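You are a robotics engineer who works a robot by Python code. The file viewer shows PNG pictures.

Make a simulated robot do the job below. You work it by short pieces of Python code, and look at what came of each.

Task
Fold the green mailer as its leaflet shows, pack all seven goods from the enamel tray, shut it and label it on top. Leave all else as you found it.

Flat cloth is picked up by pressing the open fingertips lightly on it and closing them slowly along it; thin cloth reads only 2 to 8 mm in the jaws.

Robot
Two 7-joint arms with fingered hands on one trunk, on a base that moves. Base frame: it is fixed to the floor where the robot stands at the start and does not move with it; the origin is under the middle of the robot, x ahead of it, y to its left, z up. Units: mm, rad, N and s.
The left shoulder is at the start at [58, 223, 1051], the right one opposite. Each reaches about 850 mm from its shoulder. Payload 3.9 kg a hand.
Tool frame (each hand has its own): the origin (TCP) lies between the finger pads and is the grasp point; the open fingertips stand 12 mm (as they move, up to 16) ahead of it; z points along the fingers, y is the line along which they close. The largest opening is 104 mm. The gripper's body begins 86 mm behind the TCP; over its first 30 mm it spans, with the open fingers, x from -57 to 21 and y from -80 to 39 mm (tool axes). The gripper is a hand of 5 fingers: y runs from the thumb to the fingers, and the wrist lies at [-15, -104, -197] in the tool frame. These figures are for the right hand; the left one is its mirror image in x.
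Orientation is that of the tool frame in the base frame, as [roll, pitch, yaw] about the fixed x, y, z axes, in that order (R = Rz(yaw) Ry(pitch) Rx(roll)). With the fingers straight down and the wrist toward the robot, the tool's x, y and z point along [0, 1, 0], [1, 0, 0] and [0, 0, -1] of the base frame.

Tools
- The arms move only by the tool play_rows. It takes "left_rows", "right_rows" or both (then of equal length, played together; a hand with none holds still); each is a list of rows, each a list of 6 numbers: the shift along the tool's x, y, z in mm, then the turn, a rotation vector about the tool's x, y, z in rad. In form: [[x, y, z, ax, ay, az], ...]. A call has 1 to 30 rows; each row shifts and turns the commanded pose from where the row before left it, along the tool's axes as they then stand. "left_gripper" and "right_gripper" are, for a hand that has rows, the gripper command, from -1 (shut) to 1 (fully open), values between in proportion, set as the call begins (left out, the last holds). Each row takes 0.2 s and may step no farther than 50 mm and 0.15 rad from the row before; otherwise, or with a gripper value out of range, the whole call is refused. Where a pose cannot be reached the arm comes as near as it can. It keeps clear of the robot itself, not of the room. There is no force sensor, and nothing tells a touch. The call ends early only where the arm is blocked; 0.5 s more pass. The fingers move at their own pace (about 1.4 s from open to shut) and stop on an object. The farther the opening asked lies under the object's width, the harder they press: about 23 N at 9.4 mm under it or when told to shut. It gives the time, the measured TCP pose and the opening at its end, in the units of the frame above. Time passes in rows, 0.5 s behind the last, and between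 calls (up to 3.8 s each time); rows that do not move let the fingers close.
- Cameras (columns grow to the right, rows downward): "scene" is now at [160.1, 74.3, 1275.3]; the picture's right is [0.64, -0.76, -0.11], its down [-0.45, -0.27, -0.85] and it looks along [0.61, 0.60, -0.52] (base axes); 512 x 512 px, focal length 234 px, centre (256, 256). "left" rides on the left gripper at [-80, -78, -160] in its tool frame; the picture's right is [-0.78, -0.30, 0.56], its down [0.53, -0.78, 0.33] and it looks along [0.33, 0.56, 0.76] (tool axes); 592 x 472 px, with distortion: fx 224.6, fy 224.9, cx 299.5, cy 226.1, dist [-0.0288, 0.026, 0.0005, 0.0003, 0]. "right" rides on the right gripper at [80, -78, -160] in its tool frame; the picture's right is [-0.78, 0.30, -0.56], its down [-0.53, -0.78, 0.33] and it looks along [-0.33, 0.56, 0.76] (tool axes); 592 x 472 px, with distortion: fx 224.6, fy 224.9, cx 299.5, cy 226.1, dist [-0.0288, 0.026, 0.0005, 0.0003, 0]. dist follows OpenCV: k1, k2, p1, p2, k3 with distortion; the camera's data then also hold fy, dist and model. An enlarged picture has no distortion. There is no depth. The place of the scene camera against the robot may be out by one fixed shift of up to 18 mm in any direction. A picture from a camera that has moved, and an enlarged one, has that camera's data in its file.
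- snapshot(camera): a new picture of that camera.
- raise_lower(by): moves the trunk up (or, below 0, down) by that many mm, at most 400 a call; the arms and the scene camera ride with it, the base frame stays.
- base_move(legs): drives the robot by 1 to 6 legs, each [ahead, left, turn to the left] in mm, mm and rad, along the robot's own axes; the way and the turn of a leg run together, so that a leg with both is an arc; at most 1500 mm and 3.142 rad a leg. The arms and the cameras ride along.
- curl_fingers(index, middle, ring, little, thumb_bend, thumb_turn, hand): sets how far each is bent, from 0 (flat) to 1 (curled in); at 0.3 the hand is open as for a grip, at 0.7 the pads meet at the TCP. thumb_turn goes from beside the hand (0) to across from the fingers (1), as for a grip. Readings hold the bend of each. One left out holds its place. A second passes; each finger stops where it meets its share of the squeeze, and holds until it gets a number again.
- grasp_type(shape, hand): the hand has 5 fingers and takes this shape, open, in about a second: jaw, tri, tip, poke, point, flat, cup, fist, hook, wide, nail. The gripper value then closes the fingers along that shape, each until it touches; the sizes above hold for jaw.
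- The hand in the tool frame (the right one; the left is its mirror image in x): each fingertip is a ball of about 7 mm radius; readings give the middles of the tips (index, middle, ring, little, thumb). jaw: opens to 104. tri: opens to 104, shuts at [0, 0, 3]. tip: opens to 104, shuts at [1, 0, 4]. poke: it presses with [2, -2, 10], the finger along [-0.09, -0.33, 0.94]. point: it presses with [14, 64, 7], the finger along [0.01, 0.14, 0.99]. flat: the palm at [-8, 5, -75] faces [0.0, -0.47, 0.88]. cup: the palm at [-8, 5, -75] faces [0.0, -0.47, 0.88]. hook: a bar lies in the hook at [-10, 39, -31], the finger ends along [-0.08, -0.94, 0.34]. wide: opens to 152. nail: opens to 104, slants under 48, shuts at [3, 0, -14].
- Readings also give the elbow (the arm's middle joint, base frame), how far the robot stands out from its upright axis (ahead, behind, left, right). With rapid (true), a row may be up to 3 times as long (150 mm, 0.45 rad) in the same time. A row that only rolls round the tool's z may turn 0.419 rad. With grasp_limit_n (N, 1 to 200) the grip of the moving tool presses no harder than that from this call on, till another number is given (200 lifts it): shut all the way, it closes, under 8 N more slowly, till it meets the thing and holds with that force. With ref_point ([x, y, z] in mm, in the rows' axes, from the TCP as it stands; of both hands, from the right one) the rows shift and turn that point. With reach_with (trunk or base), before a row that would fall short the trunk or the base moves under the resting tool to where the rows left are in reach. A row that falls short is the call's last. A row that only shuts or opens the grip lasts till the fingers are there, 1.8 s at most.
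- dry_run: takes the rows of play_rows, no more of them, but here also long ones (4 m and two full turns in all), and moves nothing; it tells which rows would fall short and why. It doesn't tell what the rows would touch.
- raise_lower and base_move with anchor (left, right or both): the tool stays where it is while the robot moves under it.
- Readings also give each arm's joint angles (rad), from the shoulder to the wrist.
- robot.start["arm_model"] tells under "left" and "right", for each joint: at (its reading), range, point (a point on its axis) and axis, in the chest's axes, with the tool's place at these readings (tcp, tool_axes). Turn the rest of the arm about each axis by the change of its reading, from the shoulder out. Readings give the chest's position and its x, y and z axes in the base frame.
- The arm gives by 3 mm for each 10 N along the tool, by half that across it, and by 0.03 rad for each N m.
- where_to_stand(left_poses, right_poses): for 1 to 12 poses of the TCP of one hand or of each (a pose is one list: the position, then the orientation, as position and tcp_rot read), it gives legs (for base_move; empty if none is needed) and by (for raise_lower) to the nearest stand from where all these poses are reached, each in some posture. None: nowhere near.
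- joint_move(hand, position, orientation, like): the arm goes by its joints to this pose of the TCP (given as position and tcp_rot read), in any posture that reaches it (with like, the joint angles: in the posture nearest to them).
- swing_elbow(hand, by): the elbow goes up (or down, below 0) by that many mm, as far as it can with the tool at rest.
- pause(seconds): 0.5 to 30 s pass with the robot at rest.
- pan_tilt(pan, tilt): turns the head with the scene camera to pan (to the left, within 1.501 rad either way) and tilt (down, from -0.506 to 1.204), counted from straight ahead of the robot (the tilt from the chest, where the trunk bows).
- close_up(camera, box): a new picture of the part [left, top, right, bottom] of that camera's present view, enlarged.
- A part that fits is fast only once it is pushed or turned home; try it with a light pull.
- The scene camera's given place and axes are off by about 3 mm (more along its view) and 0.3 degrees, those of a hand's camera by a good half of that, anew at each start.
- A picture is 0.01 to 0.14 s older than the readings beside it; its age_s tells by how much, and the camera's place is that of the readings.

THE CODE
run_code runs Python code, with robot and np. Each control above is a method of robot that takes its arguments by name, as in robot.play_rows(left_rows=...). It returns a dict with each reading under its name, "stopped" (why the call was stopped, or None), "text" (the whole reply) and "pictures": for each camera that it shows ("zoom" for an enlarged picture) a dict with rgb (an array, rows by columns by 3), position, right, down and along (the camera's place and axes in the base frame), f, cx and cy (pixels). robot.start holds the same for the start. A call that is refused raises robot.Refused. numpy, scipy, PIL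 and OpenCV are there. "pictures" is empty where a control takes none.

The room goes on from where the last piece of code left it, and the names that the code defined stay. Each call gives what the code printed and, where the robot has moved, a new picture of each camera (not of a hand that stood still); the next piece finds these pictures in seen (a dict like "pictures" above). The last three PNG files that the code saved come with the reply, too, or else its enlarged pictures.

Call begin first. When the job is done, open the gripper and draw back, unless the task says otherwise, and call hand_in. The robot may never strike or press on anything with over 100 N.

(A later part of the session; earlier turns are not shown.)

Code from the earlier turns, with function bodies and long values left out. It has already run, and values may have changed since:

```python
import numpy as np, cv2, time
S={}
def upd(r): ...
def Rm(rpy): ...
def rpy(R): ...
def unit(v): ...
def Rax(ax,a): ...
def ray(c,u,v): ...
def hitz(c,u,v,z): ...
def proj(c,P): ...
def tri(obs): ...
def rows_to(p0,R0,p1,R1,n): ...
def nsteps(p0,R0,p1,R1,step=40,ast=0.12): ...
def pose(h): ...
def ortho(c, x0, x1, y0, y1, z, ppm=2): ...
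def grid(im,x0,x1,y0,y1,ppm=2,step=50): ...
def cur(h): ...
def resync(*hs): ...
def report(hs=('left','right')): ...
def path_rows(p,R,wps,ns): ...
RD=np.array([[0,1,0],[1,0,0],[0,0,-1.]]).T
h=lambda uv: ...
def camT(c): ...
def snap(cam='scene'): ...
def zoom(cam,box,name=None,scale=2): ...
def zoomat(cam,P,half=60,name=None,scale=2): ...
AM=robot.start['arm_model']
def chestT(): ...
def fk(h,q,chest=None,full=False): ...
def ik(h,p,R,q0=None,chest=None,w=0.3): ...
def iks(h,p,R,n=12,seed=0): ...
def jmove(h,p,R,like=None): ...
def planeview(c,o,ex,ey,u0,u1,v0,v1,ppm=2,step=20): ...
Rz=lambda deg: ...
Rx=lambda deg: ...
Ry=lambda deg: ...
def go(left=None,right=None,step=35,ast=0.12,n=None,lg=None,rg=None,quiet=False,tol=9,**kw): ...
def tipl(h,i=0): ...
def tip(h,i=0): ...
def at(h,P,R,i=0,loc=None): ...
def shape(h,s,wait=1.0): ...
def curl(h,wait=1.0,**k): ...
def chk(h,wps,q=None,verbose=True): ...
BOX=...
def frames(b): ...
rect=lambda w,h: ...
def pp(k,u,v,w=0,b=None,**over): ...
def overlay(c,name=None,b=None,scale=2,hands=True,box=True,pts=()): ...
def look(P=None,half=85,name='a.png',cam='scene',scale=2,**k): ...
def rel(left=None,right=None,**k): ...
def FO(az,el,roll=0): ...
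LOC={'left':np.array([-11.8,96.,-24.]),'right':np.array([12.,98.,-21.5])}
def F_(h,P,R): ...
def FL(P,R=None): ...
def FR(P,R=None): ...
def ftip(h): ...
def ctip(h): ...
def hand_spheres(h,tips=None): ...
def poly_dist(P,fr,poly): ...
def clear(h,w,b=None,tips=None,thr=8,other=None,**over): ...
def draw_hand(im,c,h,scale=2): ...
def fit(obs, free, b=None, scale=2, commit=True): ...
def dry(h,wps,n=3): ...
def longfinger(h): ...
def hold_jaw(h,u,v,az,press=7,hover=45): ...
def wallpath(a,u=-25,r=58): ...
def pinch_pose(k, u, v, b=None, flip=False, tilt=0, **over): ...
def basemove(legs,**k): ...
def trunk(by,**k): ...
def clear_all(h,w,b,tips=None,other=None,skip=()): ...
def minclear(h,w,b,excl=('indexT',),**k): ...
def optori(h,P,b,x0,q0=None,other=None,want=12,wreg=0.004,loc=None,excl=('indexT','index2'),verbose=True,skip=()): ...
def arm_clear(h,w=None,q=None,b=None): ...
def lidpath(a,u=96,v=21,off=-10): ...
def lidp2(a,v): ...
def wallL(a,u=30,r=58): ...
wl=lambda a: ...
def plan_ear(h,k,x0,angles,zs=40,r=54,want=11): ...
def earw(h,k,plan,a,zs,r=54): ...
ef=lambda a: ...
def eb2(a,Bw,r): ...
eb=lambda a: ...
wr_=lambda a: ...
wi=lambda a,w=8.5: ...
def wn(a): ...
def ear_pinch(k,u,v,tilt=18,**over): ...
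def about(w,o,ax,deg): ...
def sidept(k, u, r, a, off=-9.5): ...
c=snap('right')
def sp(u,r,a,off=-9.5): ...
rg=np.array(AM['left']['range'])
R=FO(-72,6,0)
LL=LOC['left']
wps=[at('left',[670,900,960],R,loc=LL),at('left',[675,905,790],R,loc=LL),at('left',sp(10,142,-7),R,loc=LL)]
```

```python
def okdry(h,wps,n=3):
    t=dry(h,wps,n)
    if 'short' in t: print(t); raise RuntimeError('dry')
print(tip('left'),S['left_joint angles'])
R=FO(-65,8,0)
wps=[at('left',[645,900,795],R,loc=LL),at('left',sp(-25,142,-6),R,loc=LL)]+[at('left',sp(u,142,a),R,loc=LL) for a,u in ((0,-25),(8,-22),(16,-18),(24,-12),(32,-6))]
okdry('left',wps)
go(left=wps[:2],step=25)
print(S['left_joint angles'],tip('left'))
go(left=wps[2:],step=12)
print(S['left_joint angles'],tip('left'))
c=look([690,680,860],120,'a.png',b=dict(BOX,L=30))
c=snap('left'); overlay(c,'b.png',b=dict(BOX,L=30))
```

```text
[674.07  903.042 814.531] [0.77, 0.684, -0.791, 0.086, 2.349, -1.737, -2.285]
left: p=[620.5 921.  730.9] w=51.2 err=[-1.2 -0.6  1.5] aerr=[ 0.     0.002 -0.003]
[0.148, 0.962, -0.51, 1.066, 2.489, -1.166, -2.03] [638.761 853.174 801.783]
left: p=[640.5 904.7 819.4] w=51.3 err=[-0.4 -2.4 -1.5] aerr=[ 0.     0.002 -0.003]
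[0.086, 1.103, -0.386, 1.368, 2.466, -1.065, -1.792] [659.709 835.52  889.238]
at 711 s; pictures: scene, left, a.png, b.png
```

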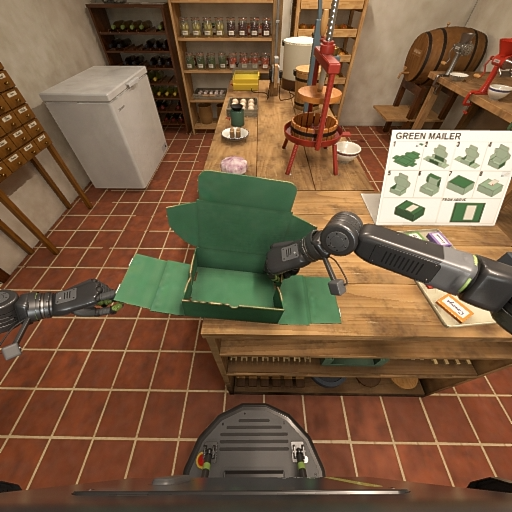

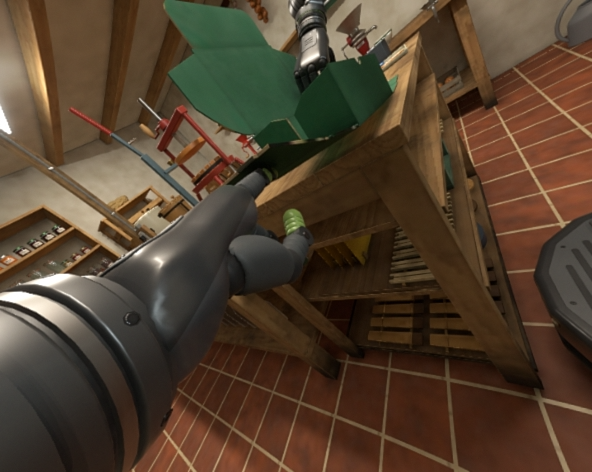

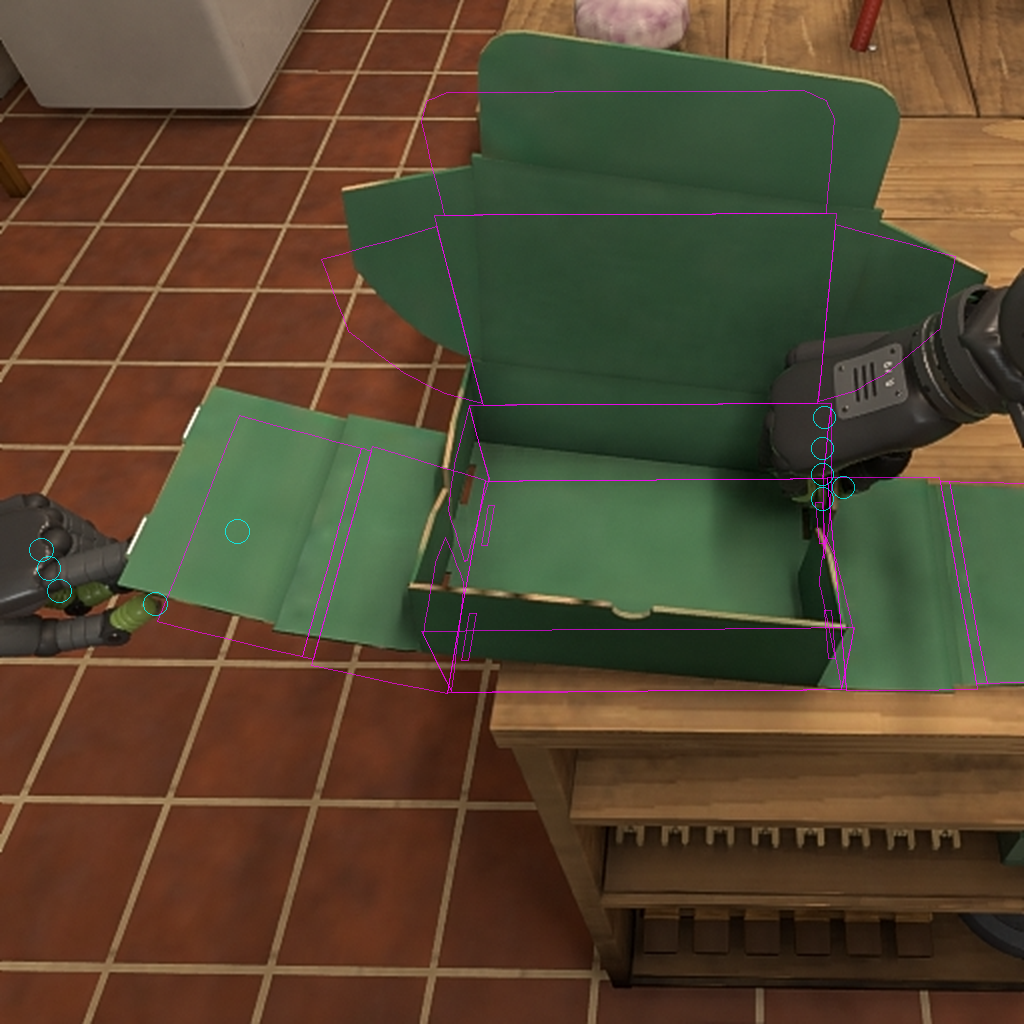

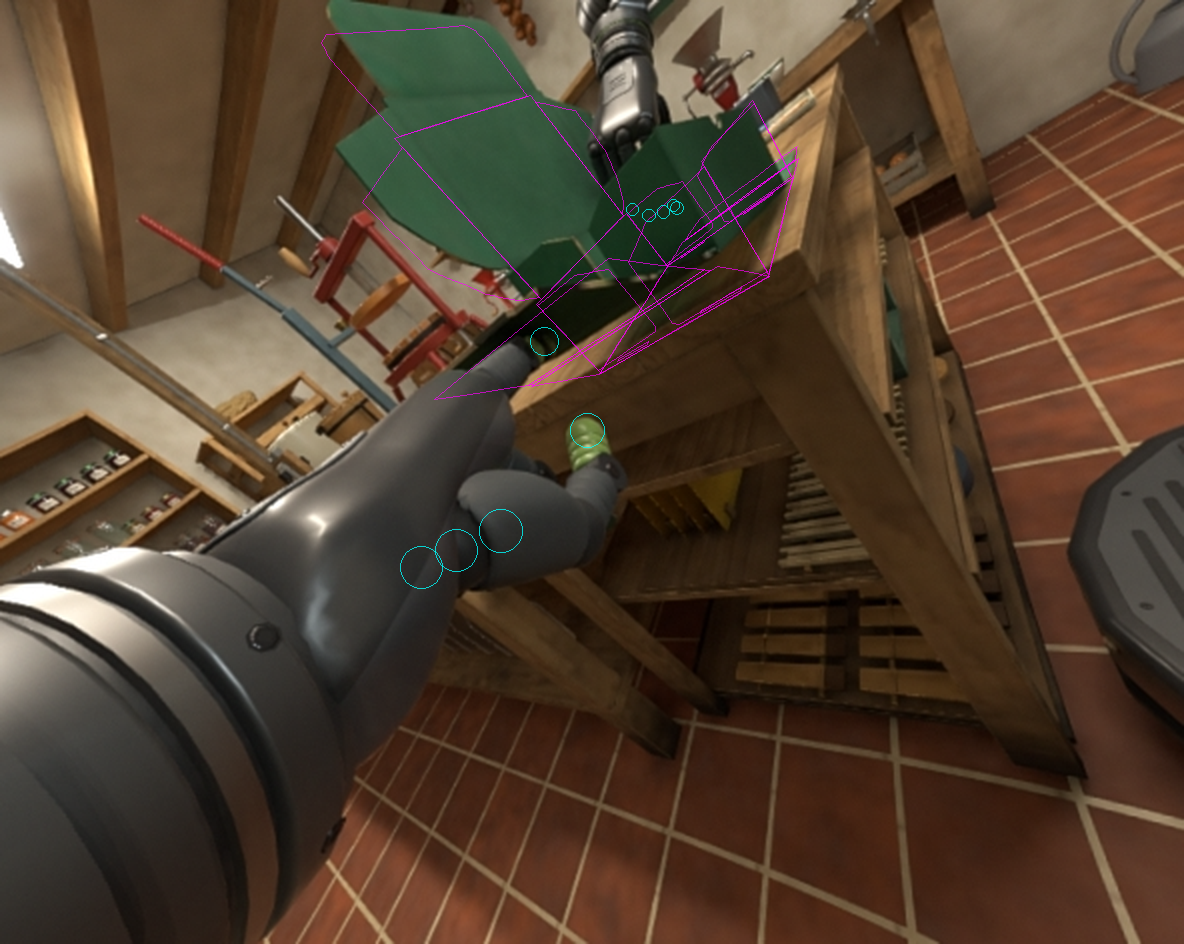

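```python
R=FO(-65,8,0)
go(left=[at('left',sp(u,142,a),R,loc=LL) for a,u in ((24,-12),(16,-18),(8,-22),(0,-25),(-6,-25))],step=10)
c=look([690,640,860],120,'a.png')
c=snap('right'); overlay(c,'b.png')
report()
```

```text
left: p=[621.5 921.9 728.8] w=51.2 err=[-0.2  0.2 -0.6] aerr=[-0.001 -0.002 -0.003]
left: p=[621.5 921.9 728.8] w=51.2 err=[-0.2  0.2 -0.6] aerr=[-0.001 -0.002 -0.003]
right: p=[702.7 482.5 874.6] w=0.0 err=[-1.4  1.8  4. ] aerr=[-0.001  0.004  0.009]
at 715 s; pictures: scene, left, a.png, b.png
```

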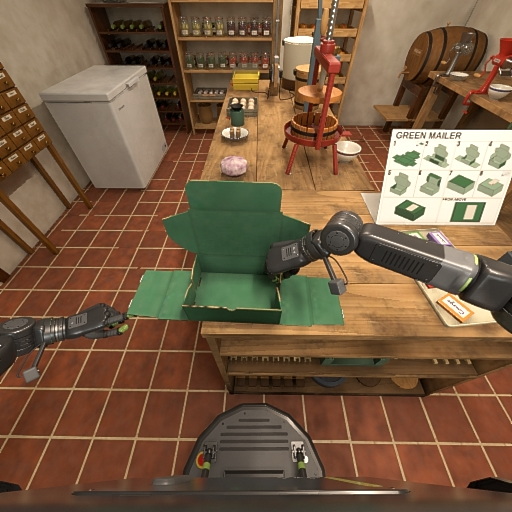

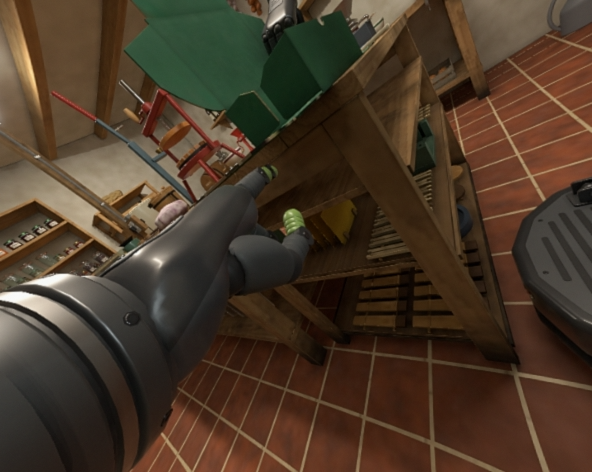

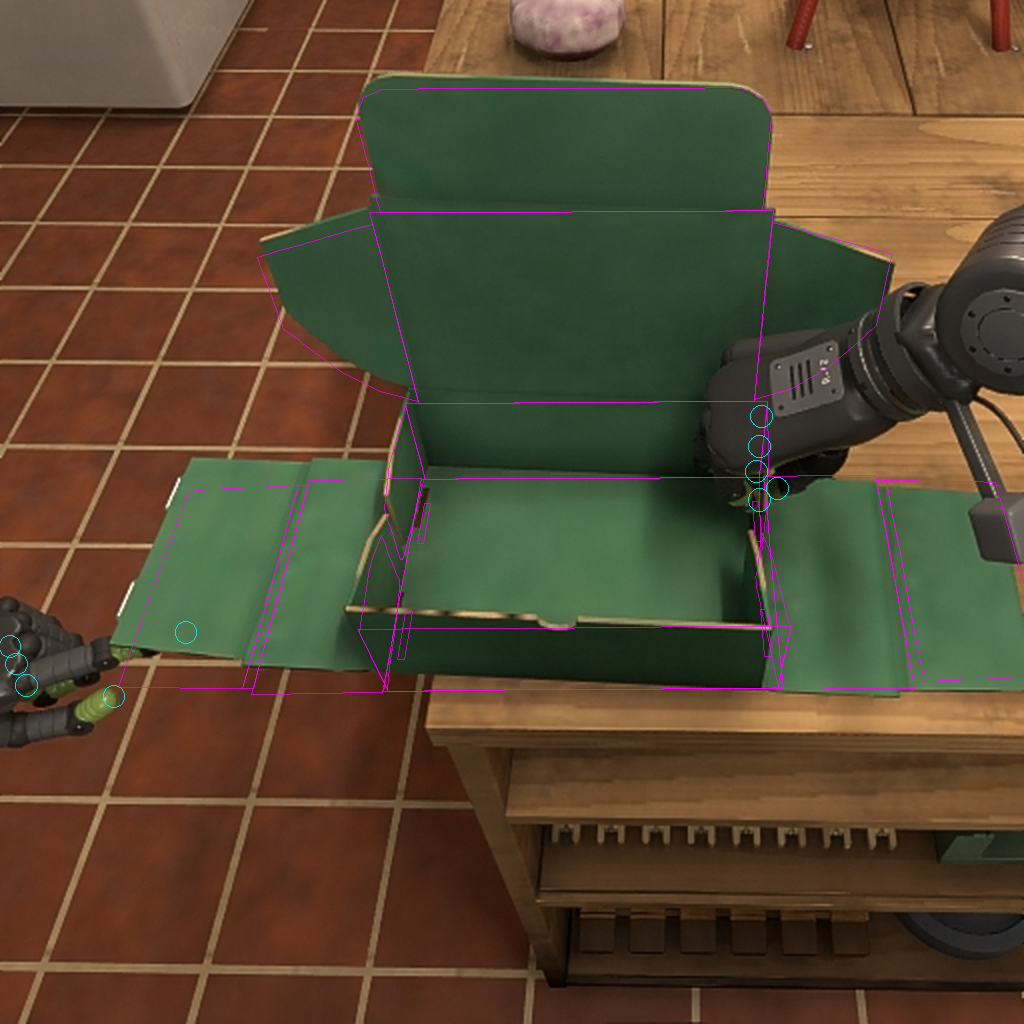

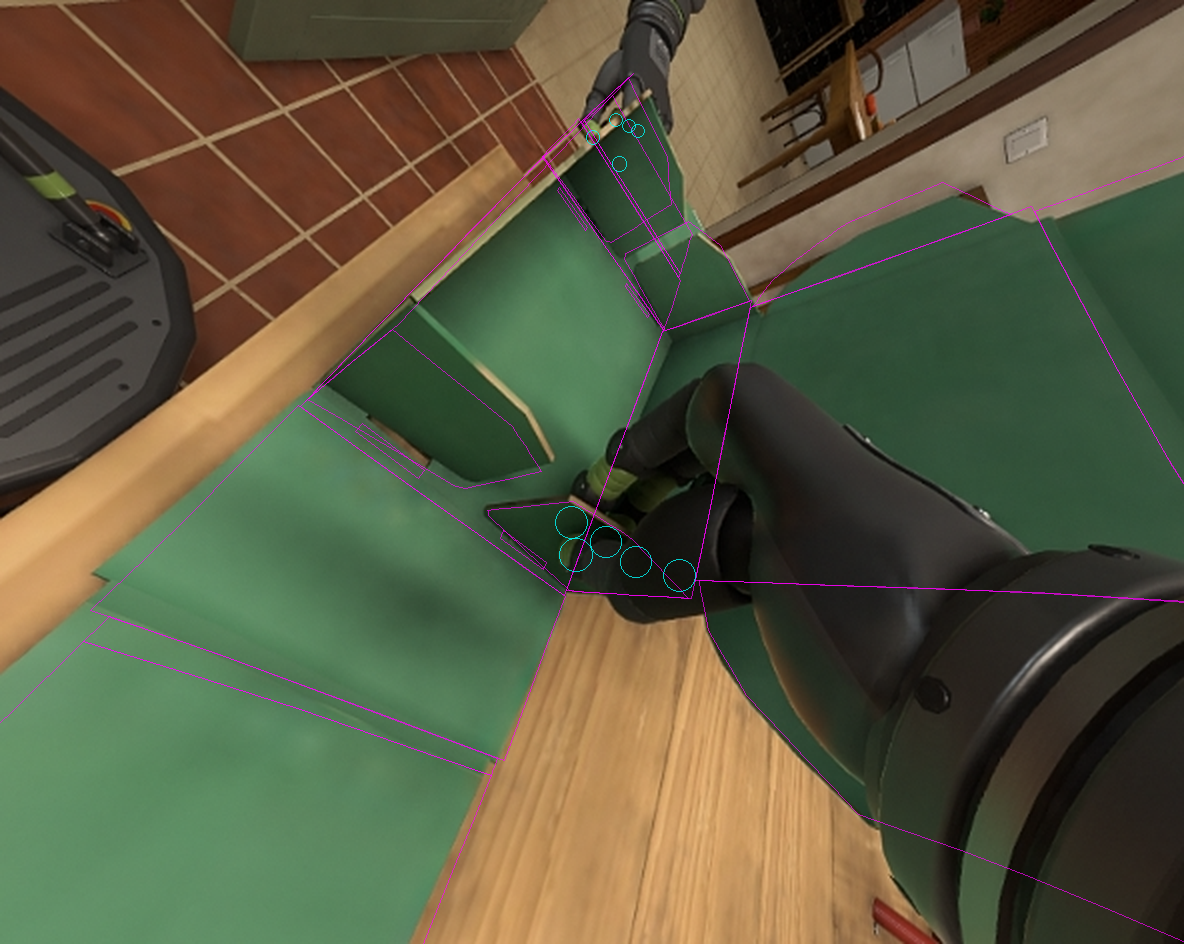

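```python
w0=cur('right'); o=pp('B',0,0)
w0=(w0[0]+np.array([0,0,2.5]),w0[1])
go(right=[w0]+[about(w0,o,[0,1,0],a) for a in (3,6,9,12)],step=5,n=1)
go(right=cur('right'),rg=-0.4,n=5)
p,R=cur('right')
go(right=(p-R[:,2]*70+np.array([-15,0,0]),R),step=20)
go(right=([660,520,975],Rz(90)@RD),rg=1)
c=look([690,640,860],120,'a.png')
c2=snap('right'); overlay(c2,'b.png')
```

```text
right: p=[717.1 480.9 883.2] w=0.0 err=[1.4 0.2 2.5] aerr=[-0.001  0.007  0.001]
right: p=[714.8 481.4 883.8] w=30.0 err=[-0.9  0.7  3.1] aerr=[-0.002  0.005  0.001]
right: p=[695.9 480.9 953.9] w=30.0 err=[-0.7  0.6  3.4] aerr=[-0.     0.007 -0.003]
right: p=[660.6 520.6 978.8] w=94.6 err=[0.6 0.6 3.8] aerr=[ 0.001  0.002 -0.001]
at 722 s; pictures: scene, right, a.png, b.png
```

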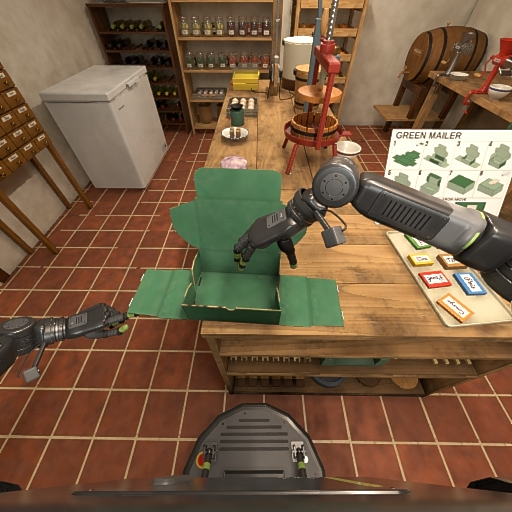

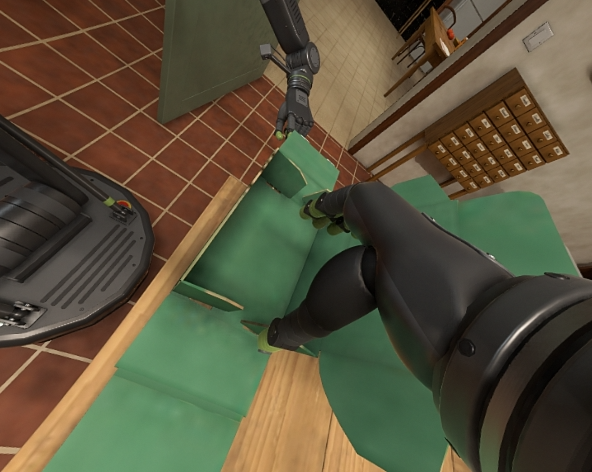

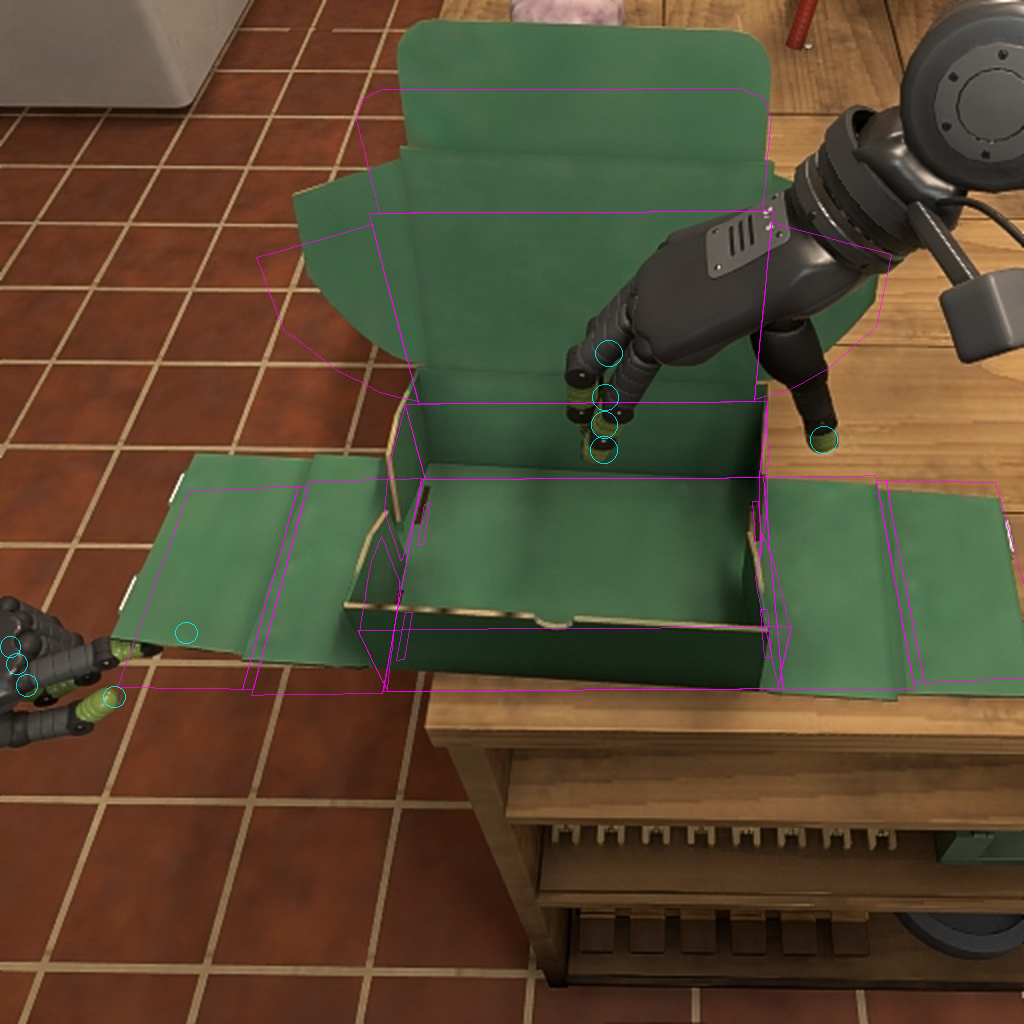

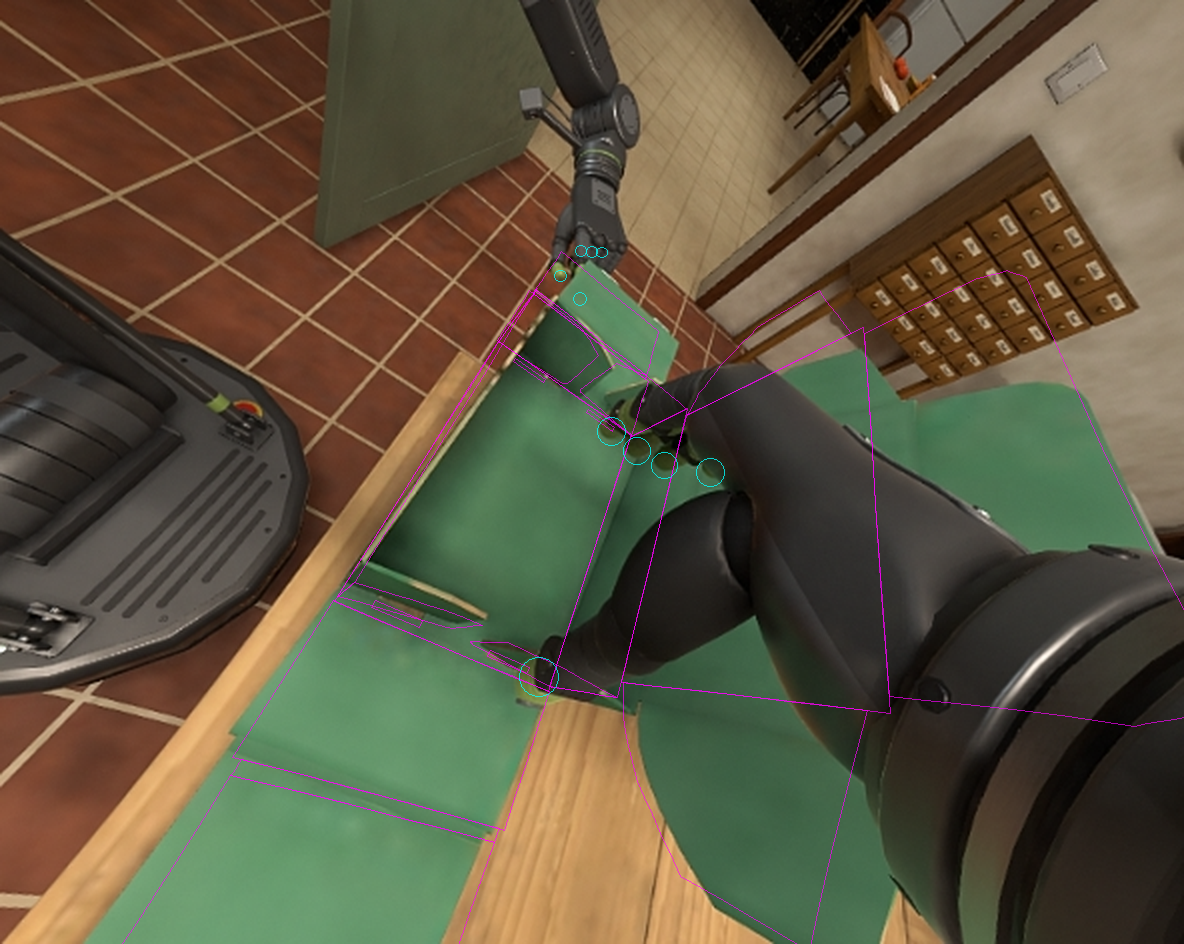

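```python
fit([(c,(345,605),'F',116.2,78.5),(c,(767,630),'F',-116.2,78.5),(c,(428,463),'base',116.2,77.2),(c,(896,699),'R',-78,78.5),(c,(244,659),'L',-78,78.5),(c,(315,456),'L',78,78.5),(c,(879,478),'R',78,78.5),(c,(401,147),'lid',107.5,148.5),(c,(773,162),'lid',-107.5,148.5),(c,(418,368),'B',116.2,76.5)],['x','y','yaw','F','B','L','lid'])
hold_jaw('right',15,-8,90,press=4,hover=130)
c=look([690,640,860],120,'a.png')
```

```text
{'x': 677.3, 'y': 600.51, 'yaw': -3.23, 'F': 88.64, 'B': 72.13, 'L': -0.64, 'lid': -0.18} res mm [1.  2.  1.6 1.5 0.7 0.8 3.4 2.  1.2 0.9]
right: p=[670.9 615.6 966.2] w=99.8 err=[ 0.7 -0.3  3.9] aerr=[ 0.005  0.003 -0.   ]
right: p=[669.4 618.1 834.1] w=99.7 err=[-0.8  2.1  5.8] aerr=[0.008 0.006 0.002]
at 725 s; pictures: scene, right, a.png
```

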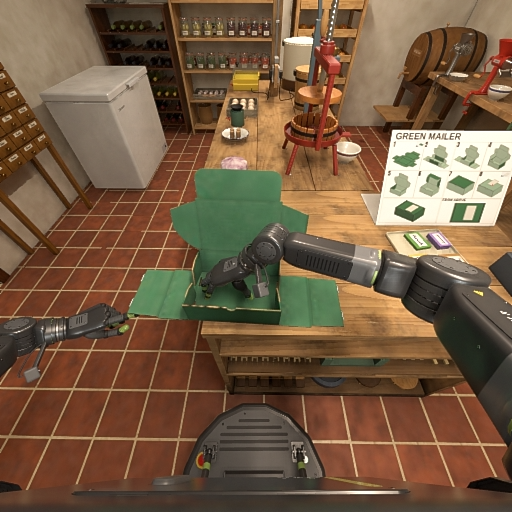

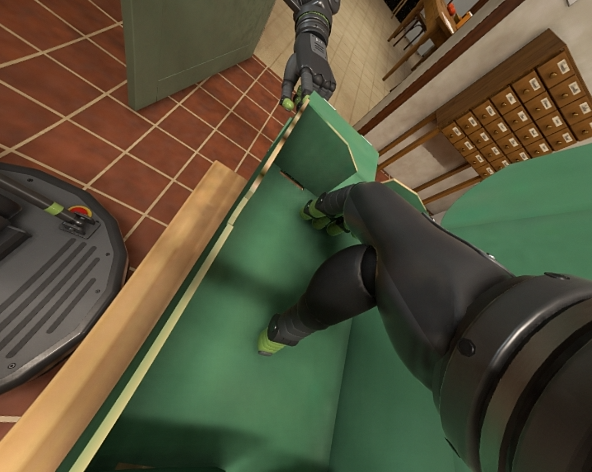

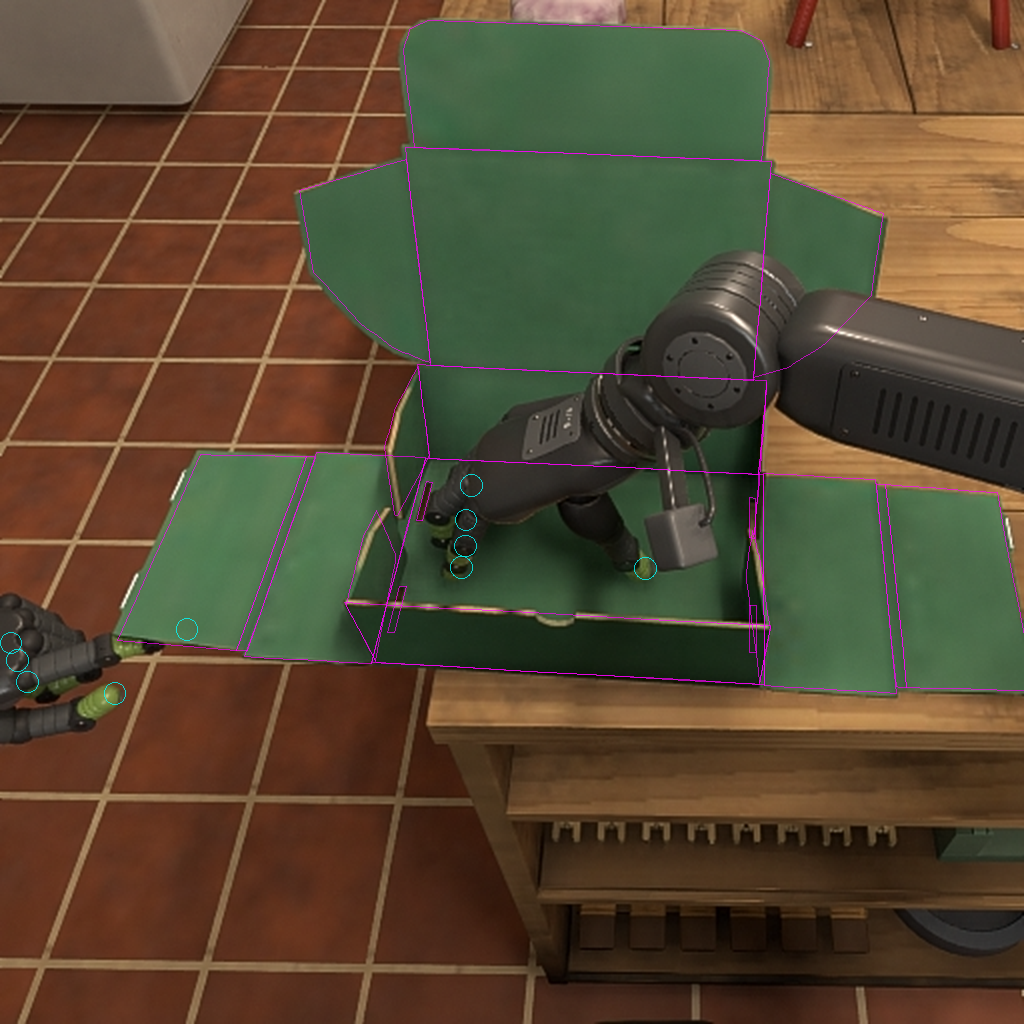

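```python
rel(right=[0,0,-2.5],n=2); print(S['right_fingertips'])
R=FO(-65,8,0)
wps=[at('left',sp(u,138,a),R,loc=LL) for a,u in ((-6,-35),(0,-35),(8,-30),(16,-25),(24,-20),(32,-15),(40,-10),(48,-10))]
okdry('left',wps)
go(left=wps,step=12)
c=look([690,680,860],120,'a.png',b=dict(BOX,L=40,L2=10,L3=10))
c2=snap('right'); overlay(c2,'b.png',b=dict(BOX,L=40,L2=10,L3=10))
```

```text
right: p=[670.6 617.5 832.8] w=101.0 err=[0.5 1.6 7. ] aerr=[ 0.018  0.    -0.   ]
[[5.5, 57.5, 2.7], [-10.8, 59.1, 4.4], [-28.4, 60.3, 0.1], [-42.9, 56.9, -19.5], [-0.5, -60.1, 2.0]]
left: p=[662.1 886.2 850.3] w=48.5 err=[ 1.5 -0.7  0.4] aerr=[ 0.002  0.    -0.002]
at 731 s; pictures: scene, left, a.png, b.png
```

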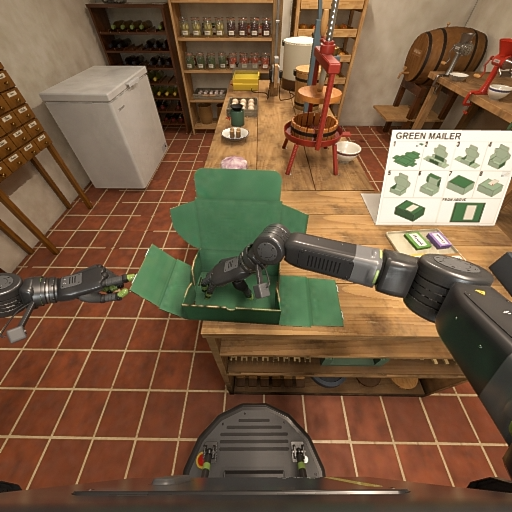

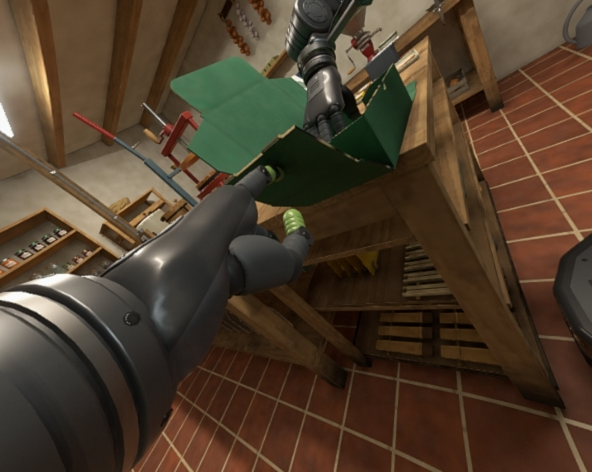

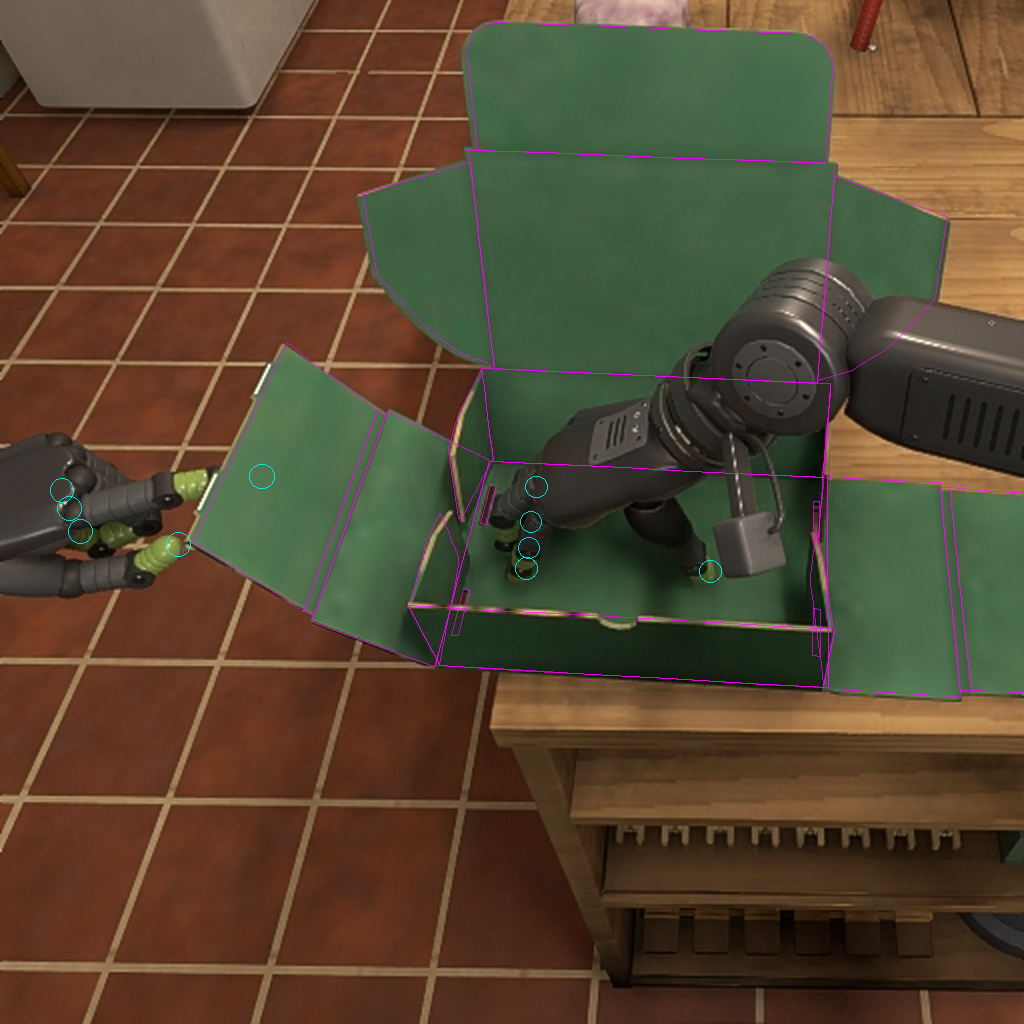

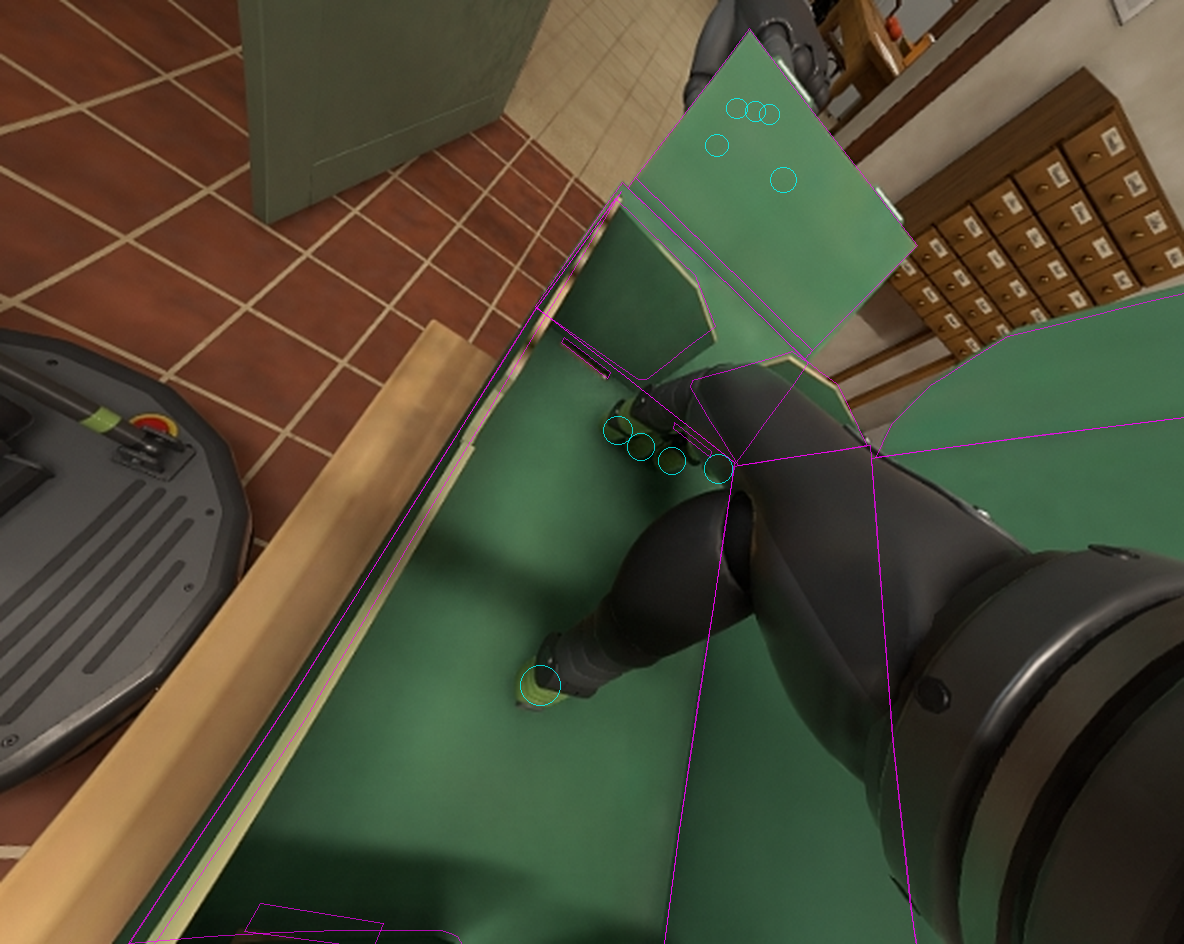

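```python
def l3pt(k,u,v,a,phi,off=-9.5): return pp(k+'3',u,v,off,**{k:a,k+'2':phi/2,k+'3':phi/2})
wps=[at('left',l3pt('L',-10,54,a,phi),FO(-65,el,0),loc=LL) for a,phi,el in ((48,21,8),(56,22,10),(64,22,12),(72,22,14),(80,22,16),(87,23,18),(90,30,20))]
okdry('left',wps)
print(minclear('left',wps[-1],dict(BOX,L=90,L2=15,L3=15),other=pose('right')))
go(left=wps,step=12)
bb=dict(BOX,L=90,L2=15,L3=15)
c=look([690,680,860],100,'a.png',b=bb)
c2=snap('right'); overlay(c2,'b.png',b=bb)
c3=snap('left'); overlay(c3,'c.png',b=bb)
```

```text
[(8.6, 'L3:index2'), (39.7, 'L2:thumbT'), (43.4, 'L:thumbT')]
left: p=[648.5 777.7 906.6] w=50.5 err=[-0.  -1.   0.7] aerr=[-0.002 -0.004  0.005]
at 737 s; pictures: scene, right, left, a.png, b.png, c.png
```

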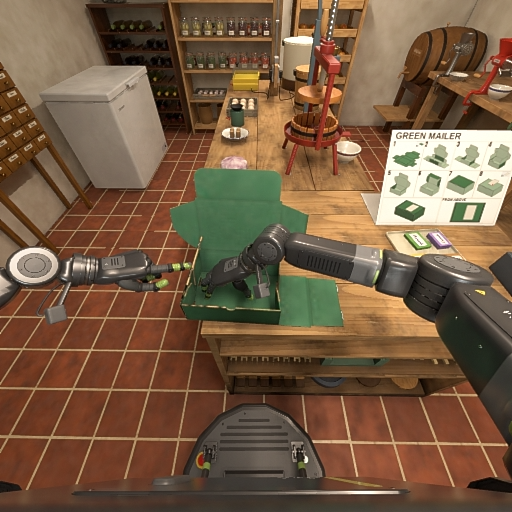

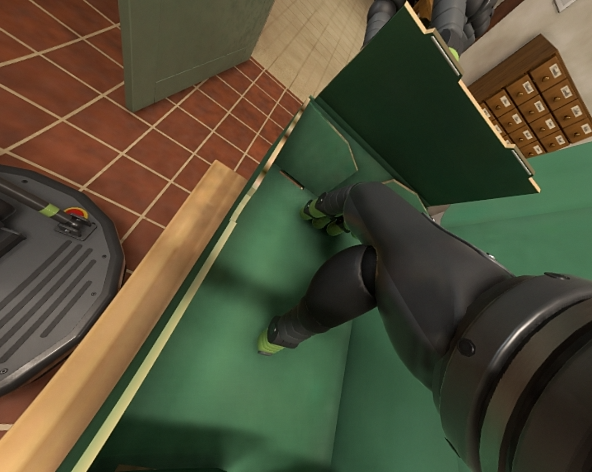

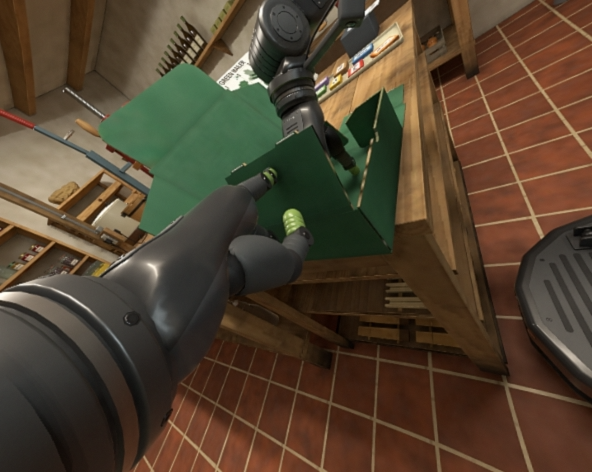

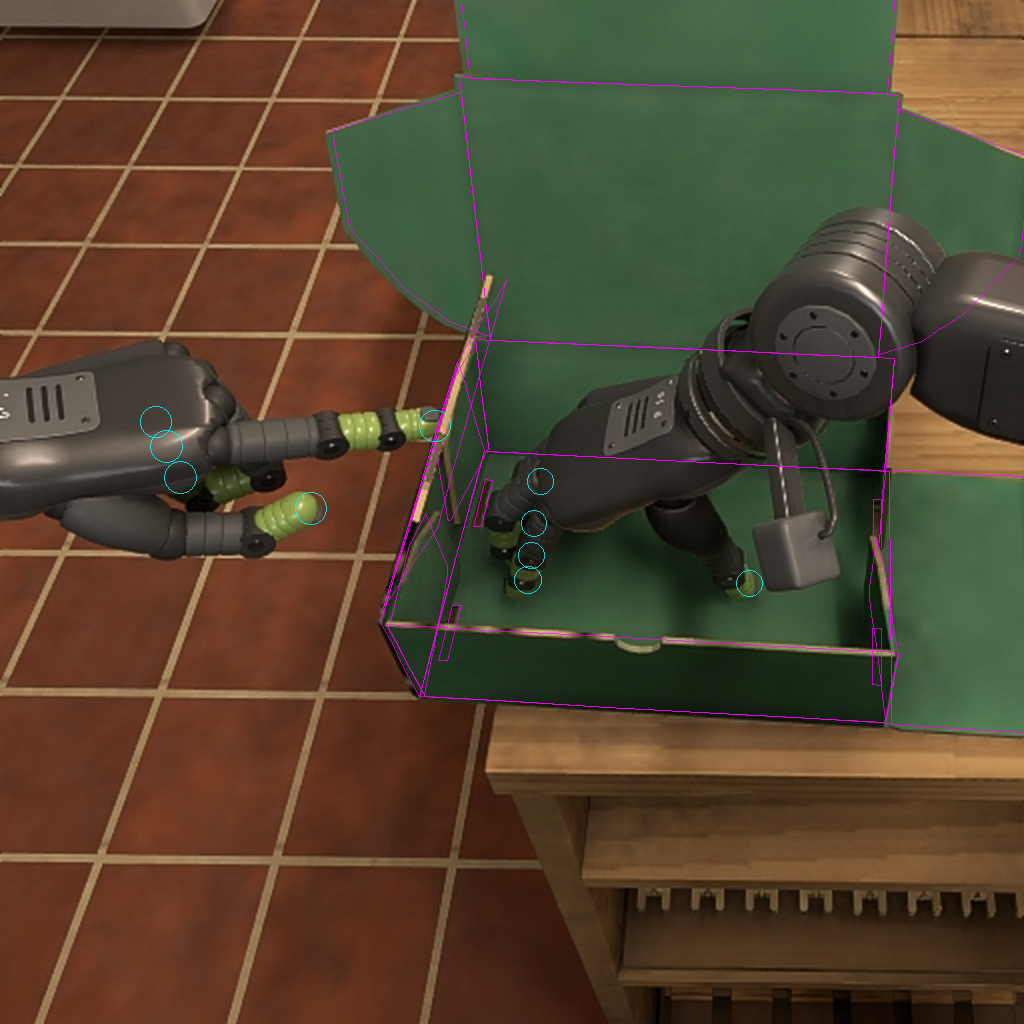

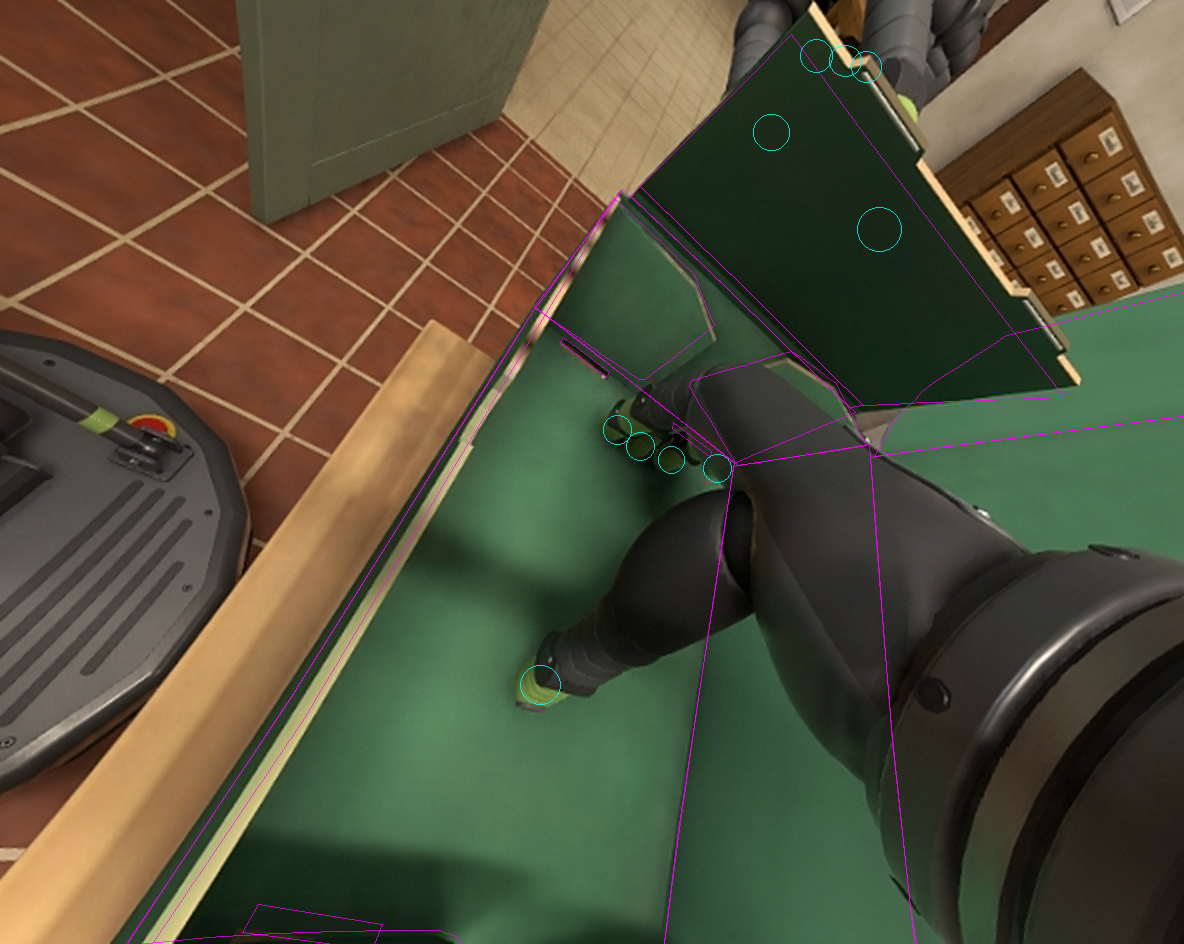

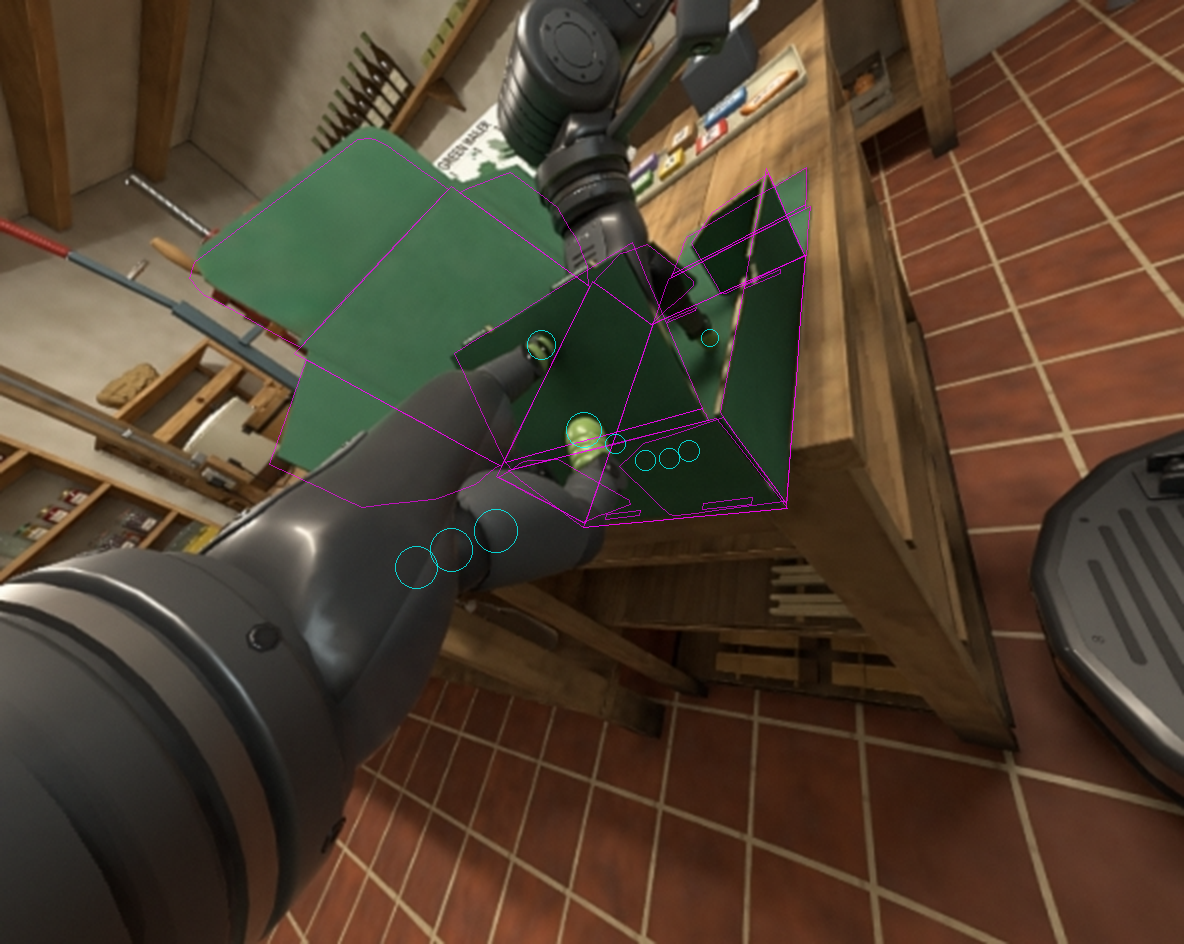

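```python
go(left=at('left',l3pt('L',-10,54,90,40),FO(-65,22,0),loc=LL),step=5)
wps=[at('left',l3pt('L',-10,54,a,phi),FO(-65,el,0),loc=LL) for a,phi,el in ((88,25,20),(80,18,20),(72,12,18),(64,6,16),(56,0,14),(45,0,12))]
go(left=wps,step=12)
p,R=cur('left')
go(left=(p+np.array([-15,50,0]),R))
c=look([690,680,860],100,'a.png',b=dict(BOX,L=58))
```

```text
left: p=[647.1 770.4 904.7] w=53.6 err=[-0.1 -0.8  0.1] aerr=[-0.007  0.001  0.001]
left: p=[658.9 895.9 850.2] w=53.3 err=[-0.1 -0.8 -0.1] aerr=[ 0.    -0.002 -0.   ]
left: p=[644.7 947.5 852.4] w=53.3 err=[0.7 0.8 2.1] aerr=[ 0.    -0.002 -0.   ]
at 743 s; pictures: scene, left, a.png
```

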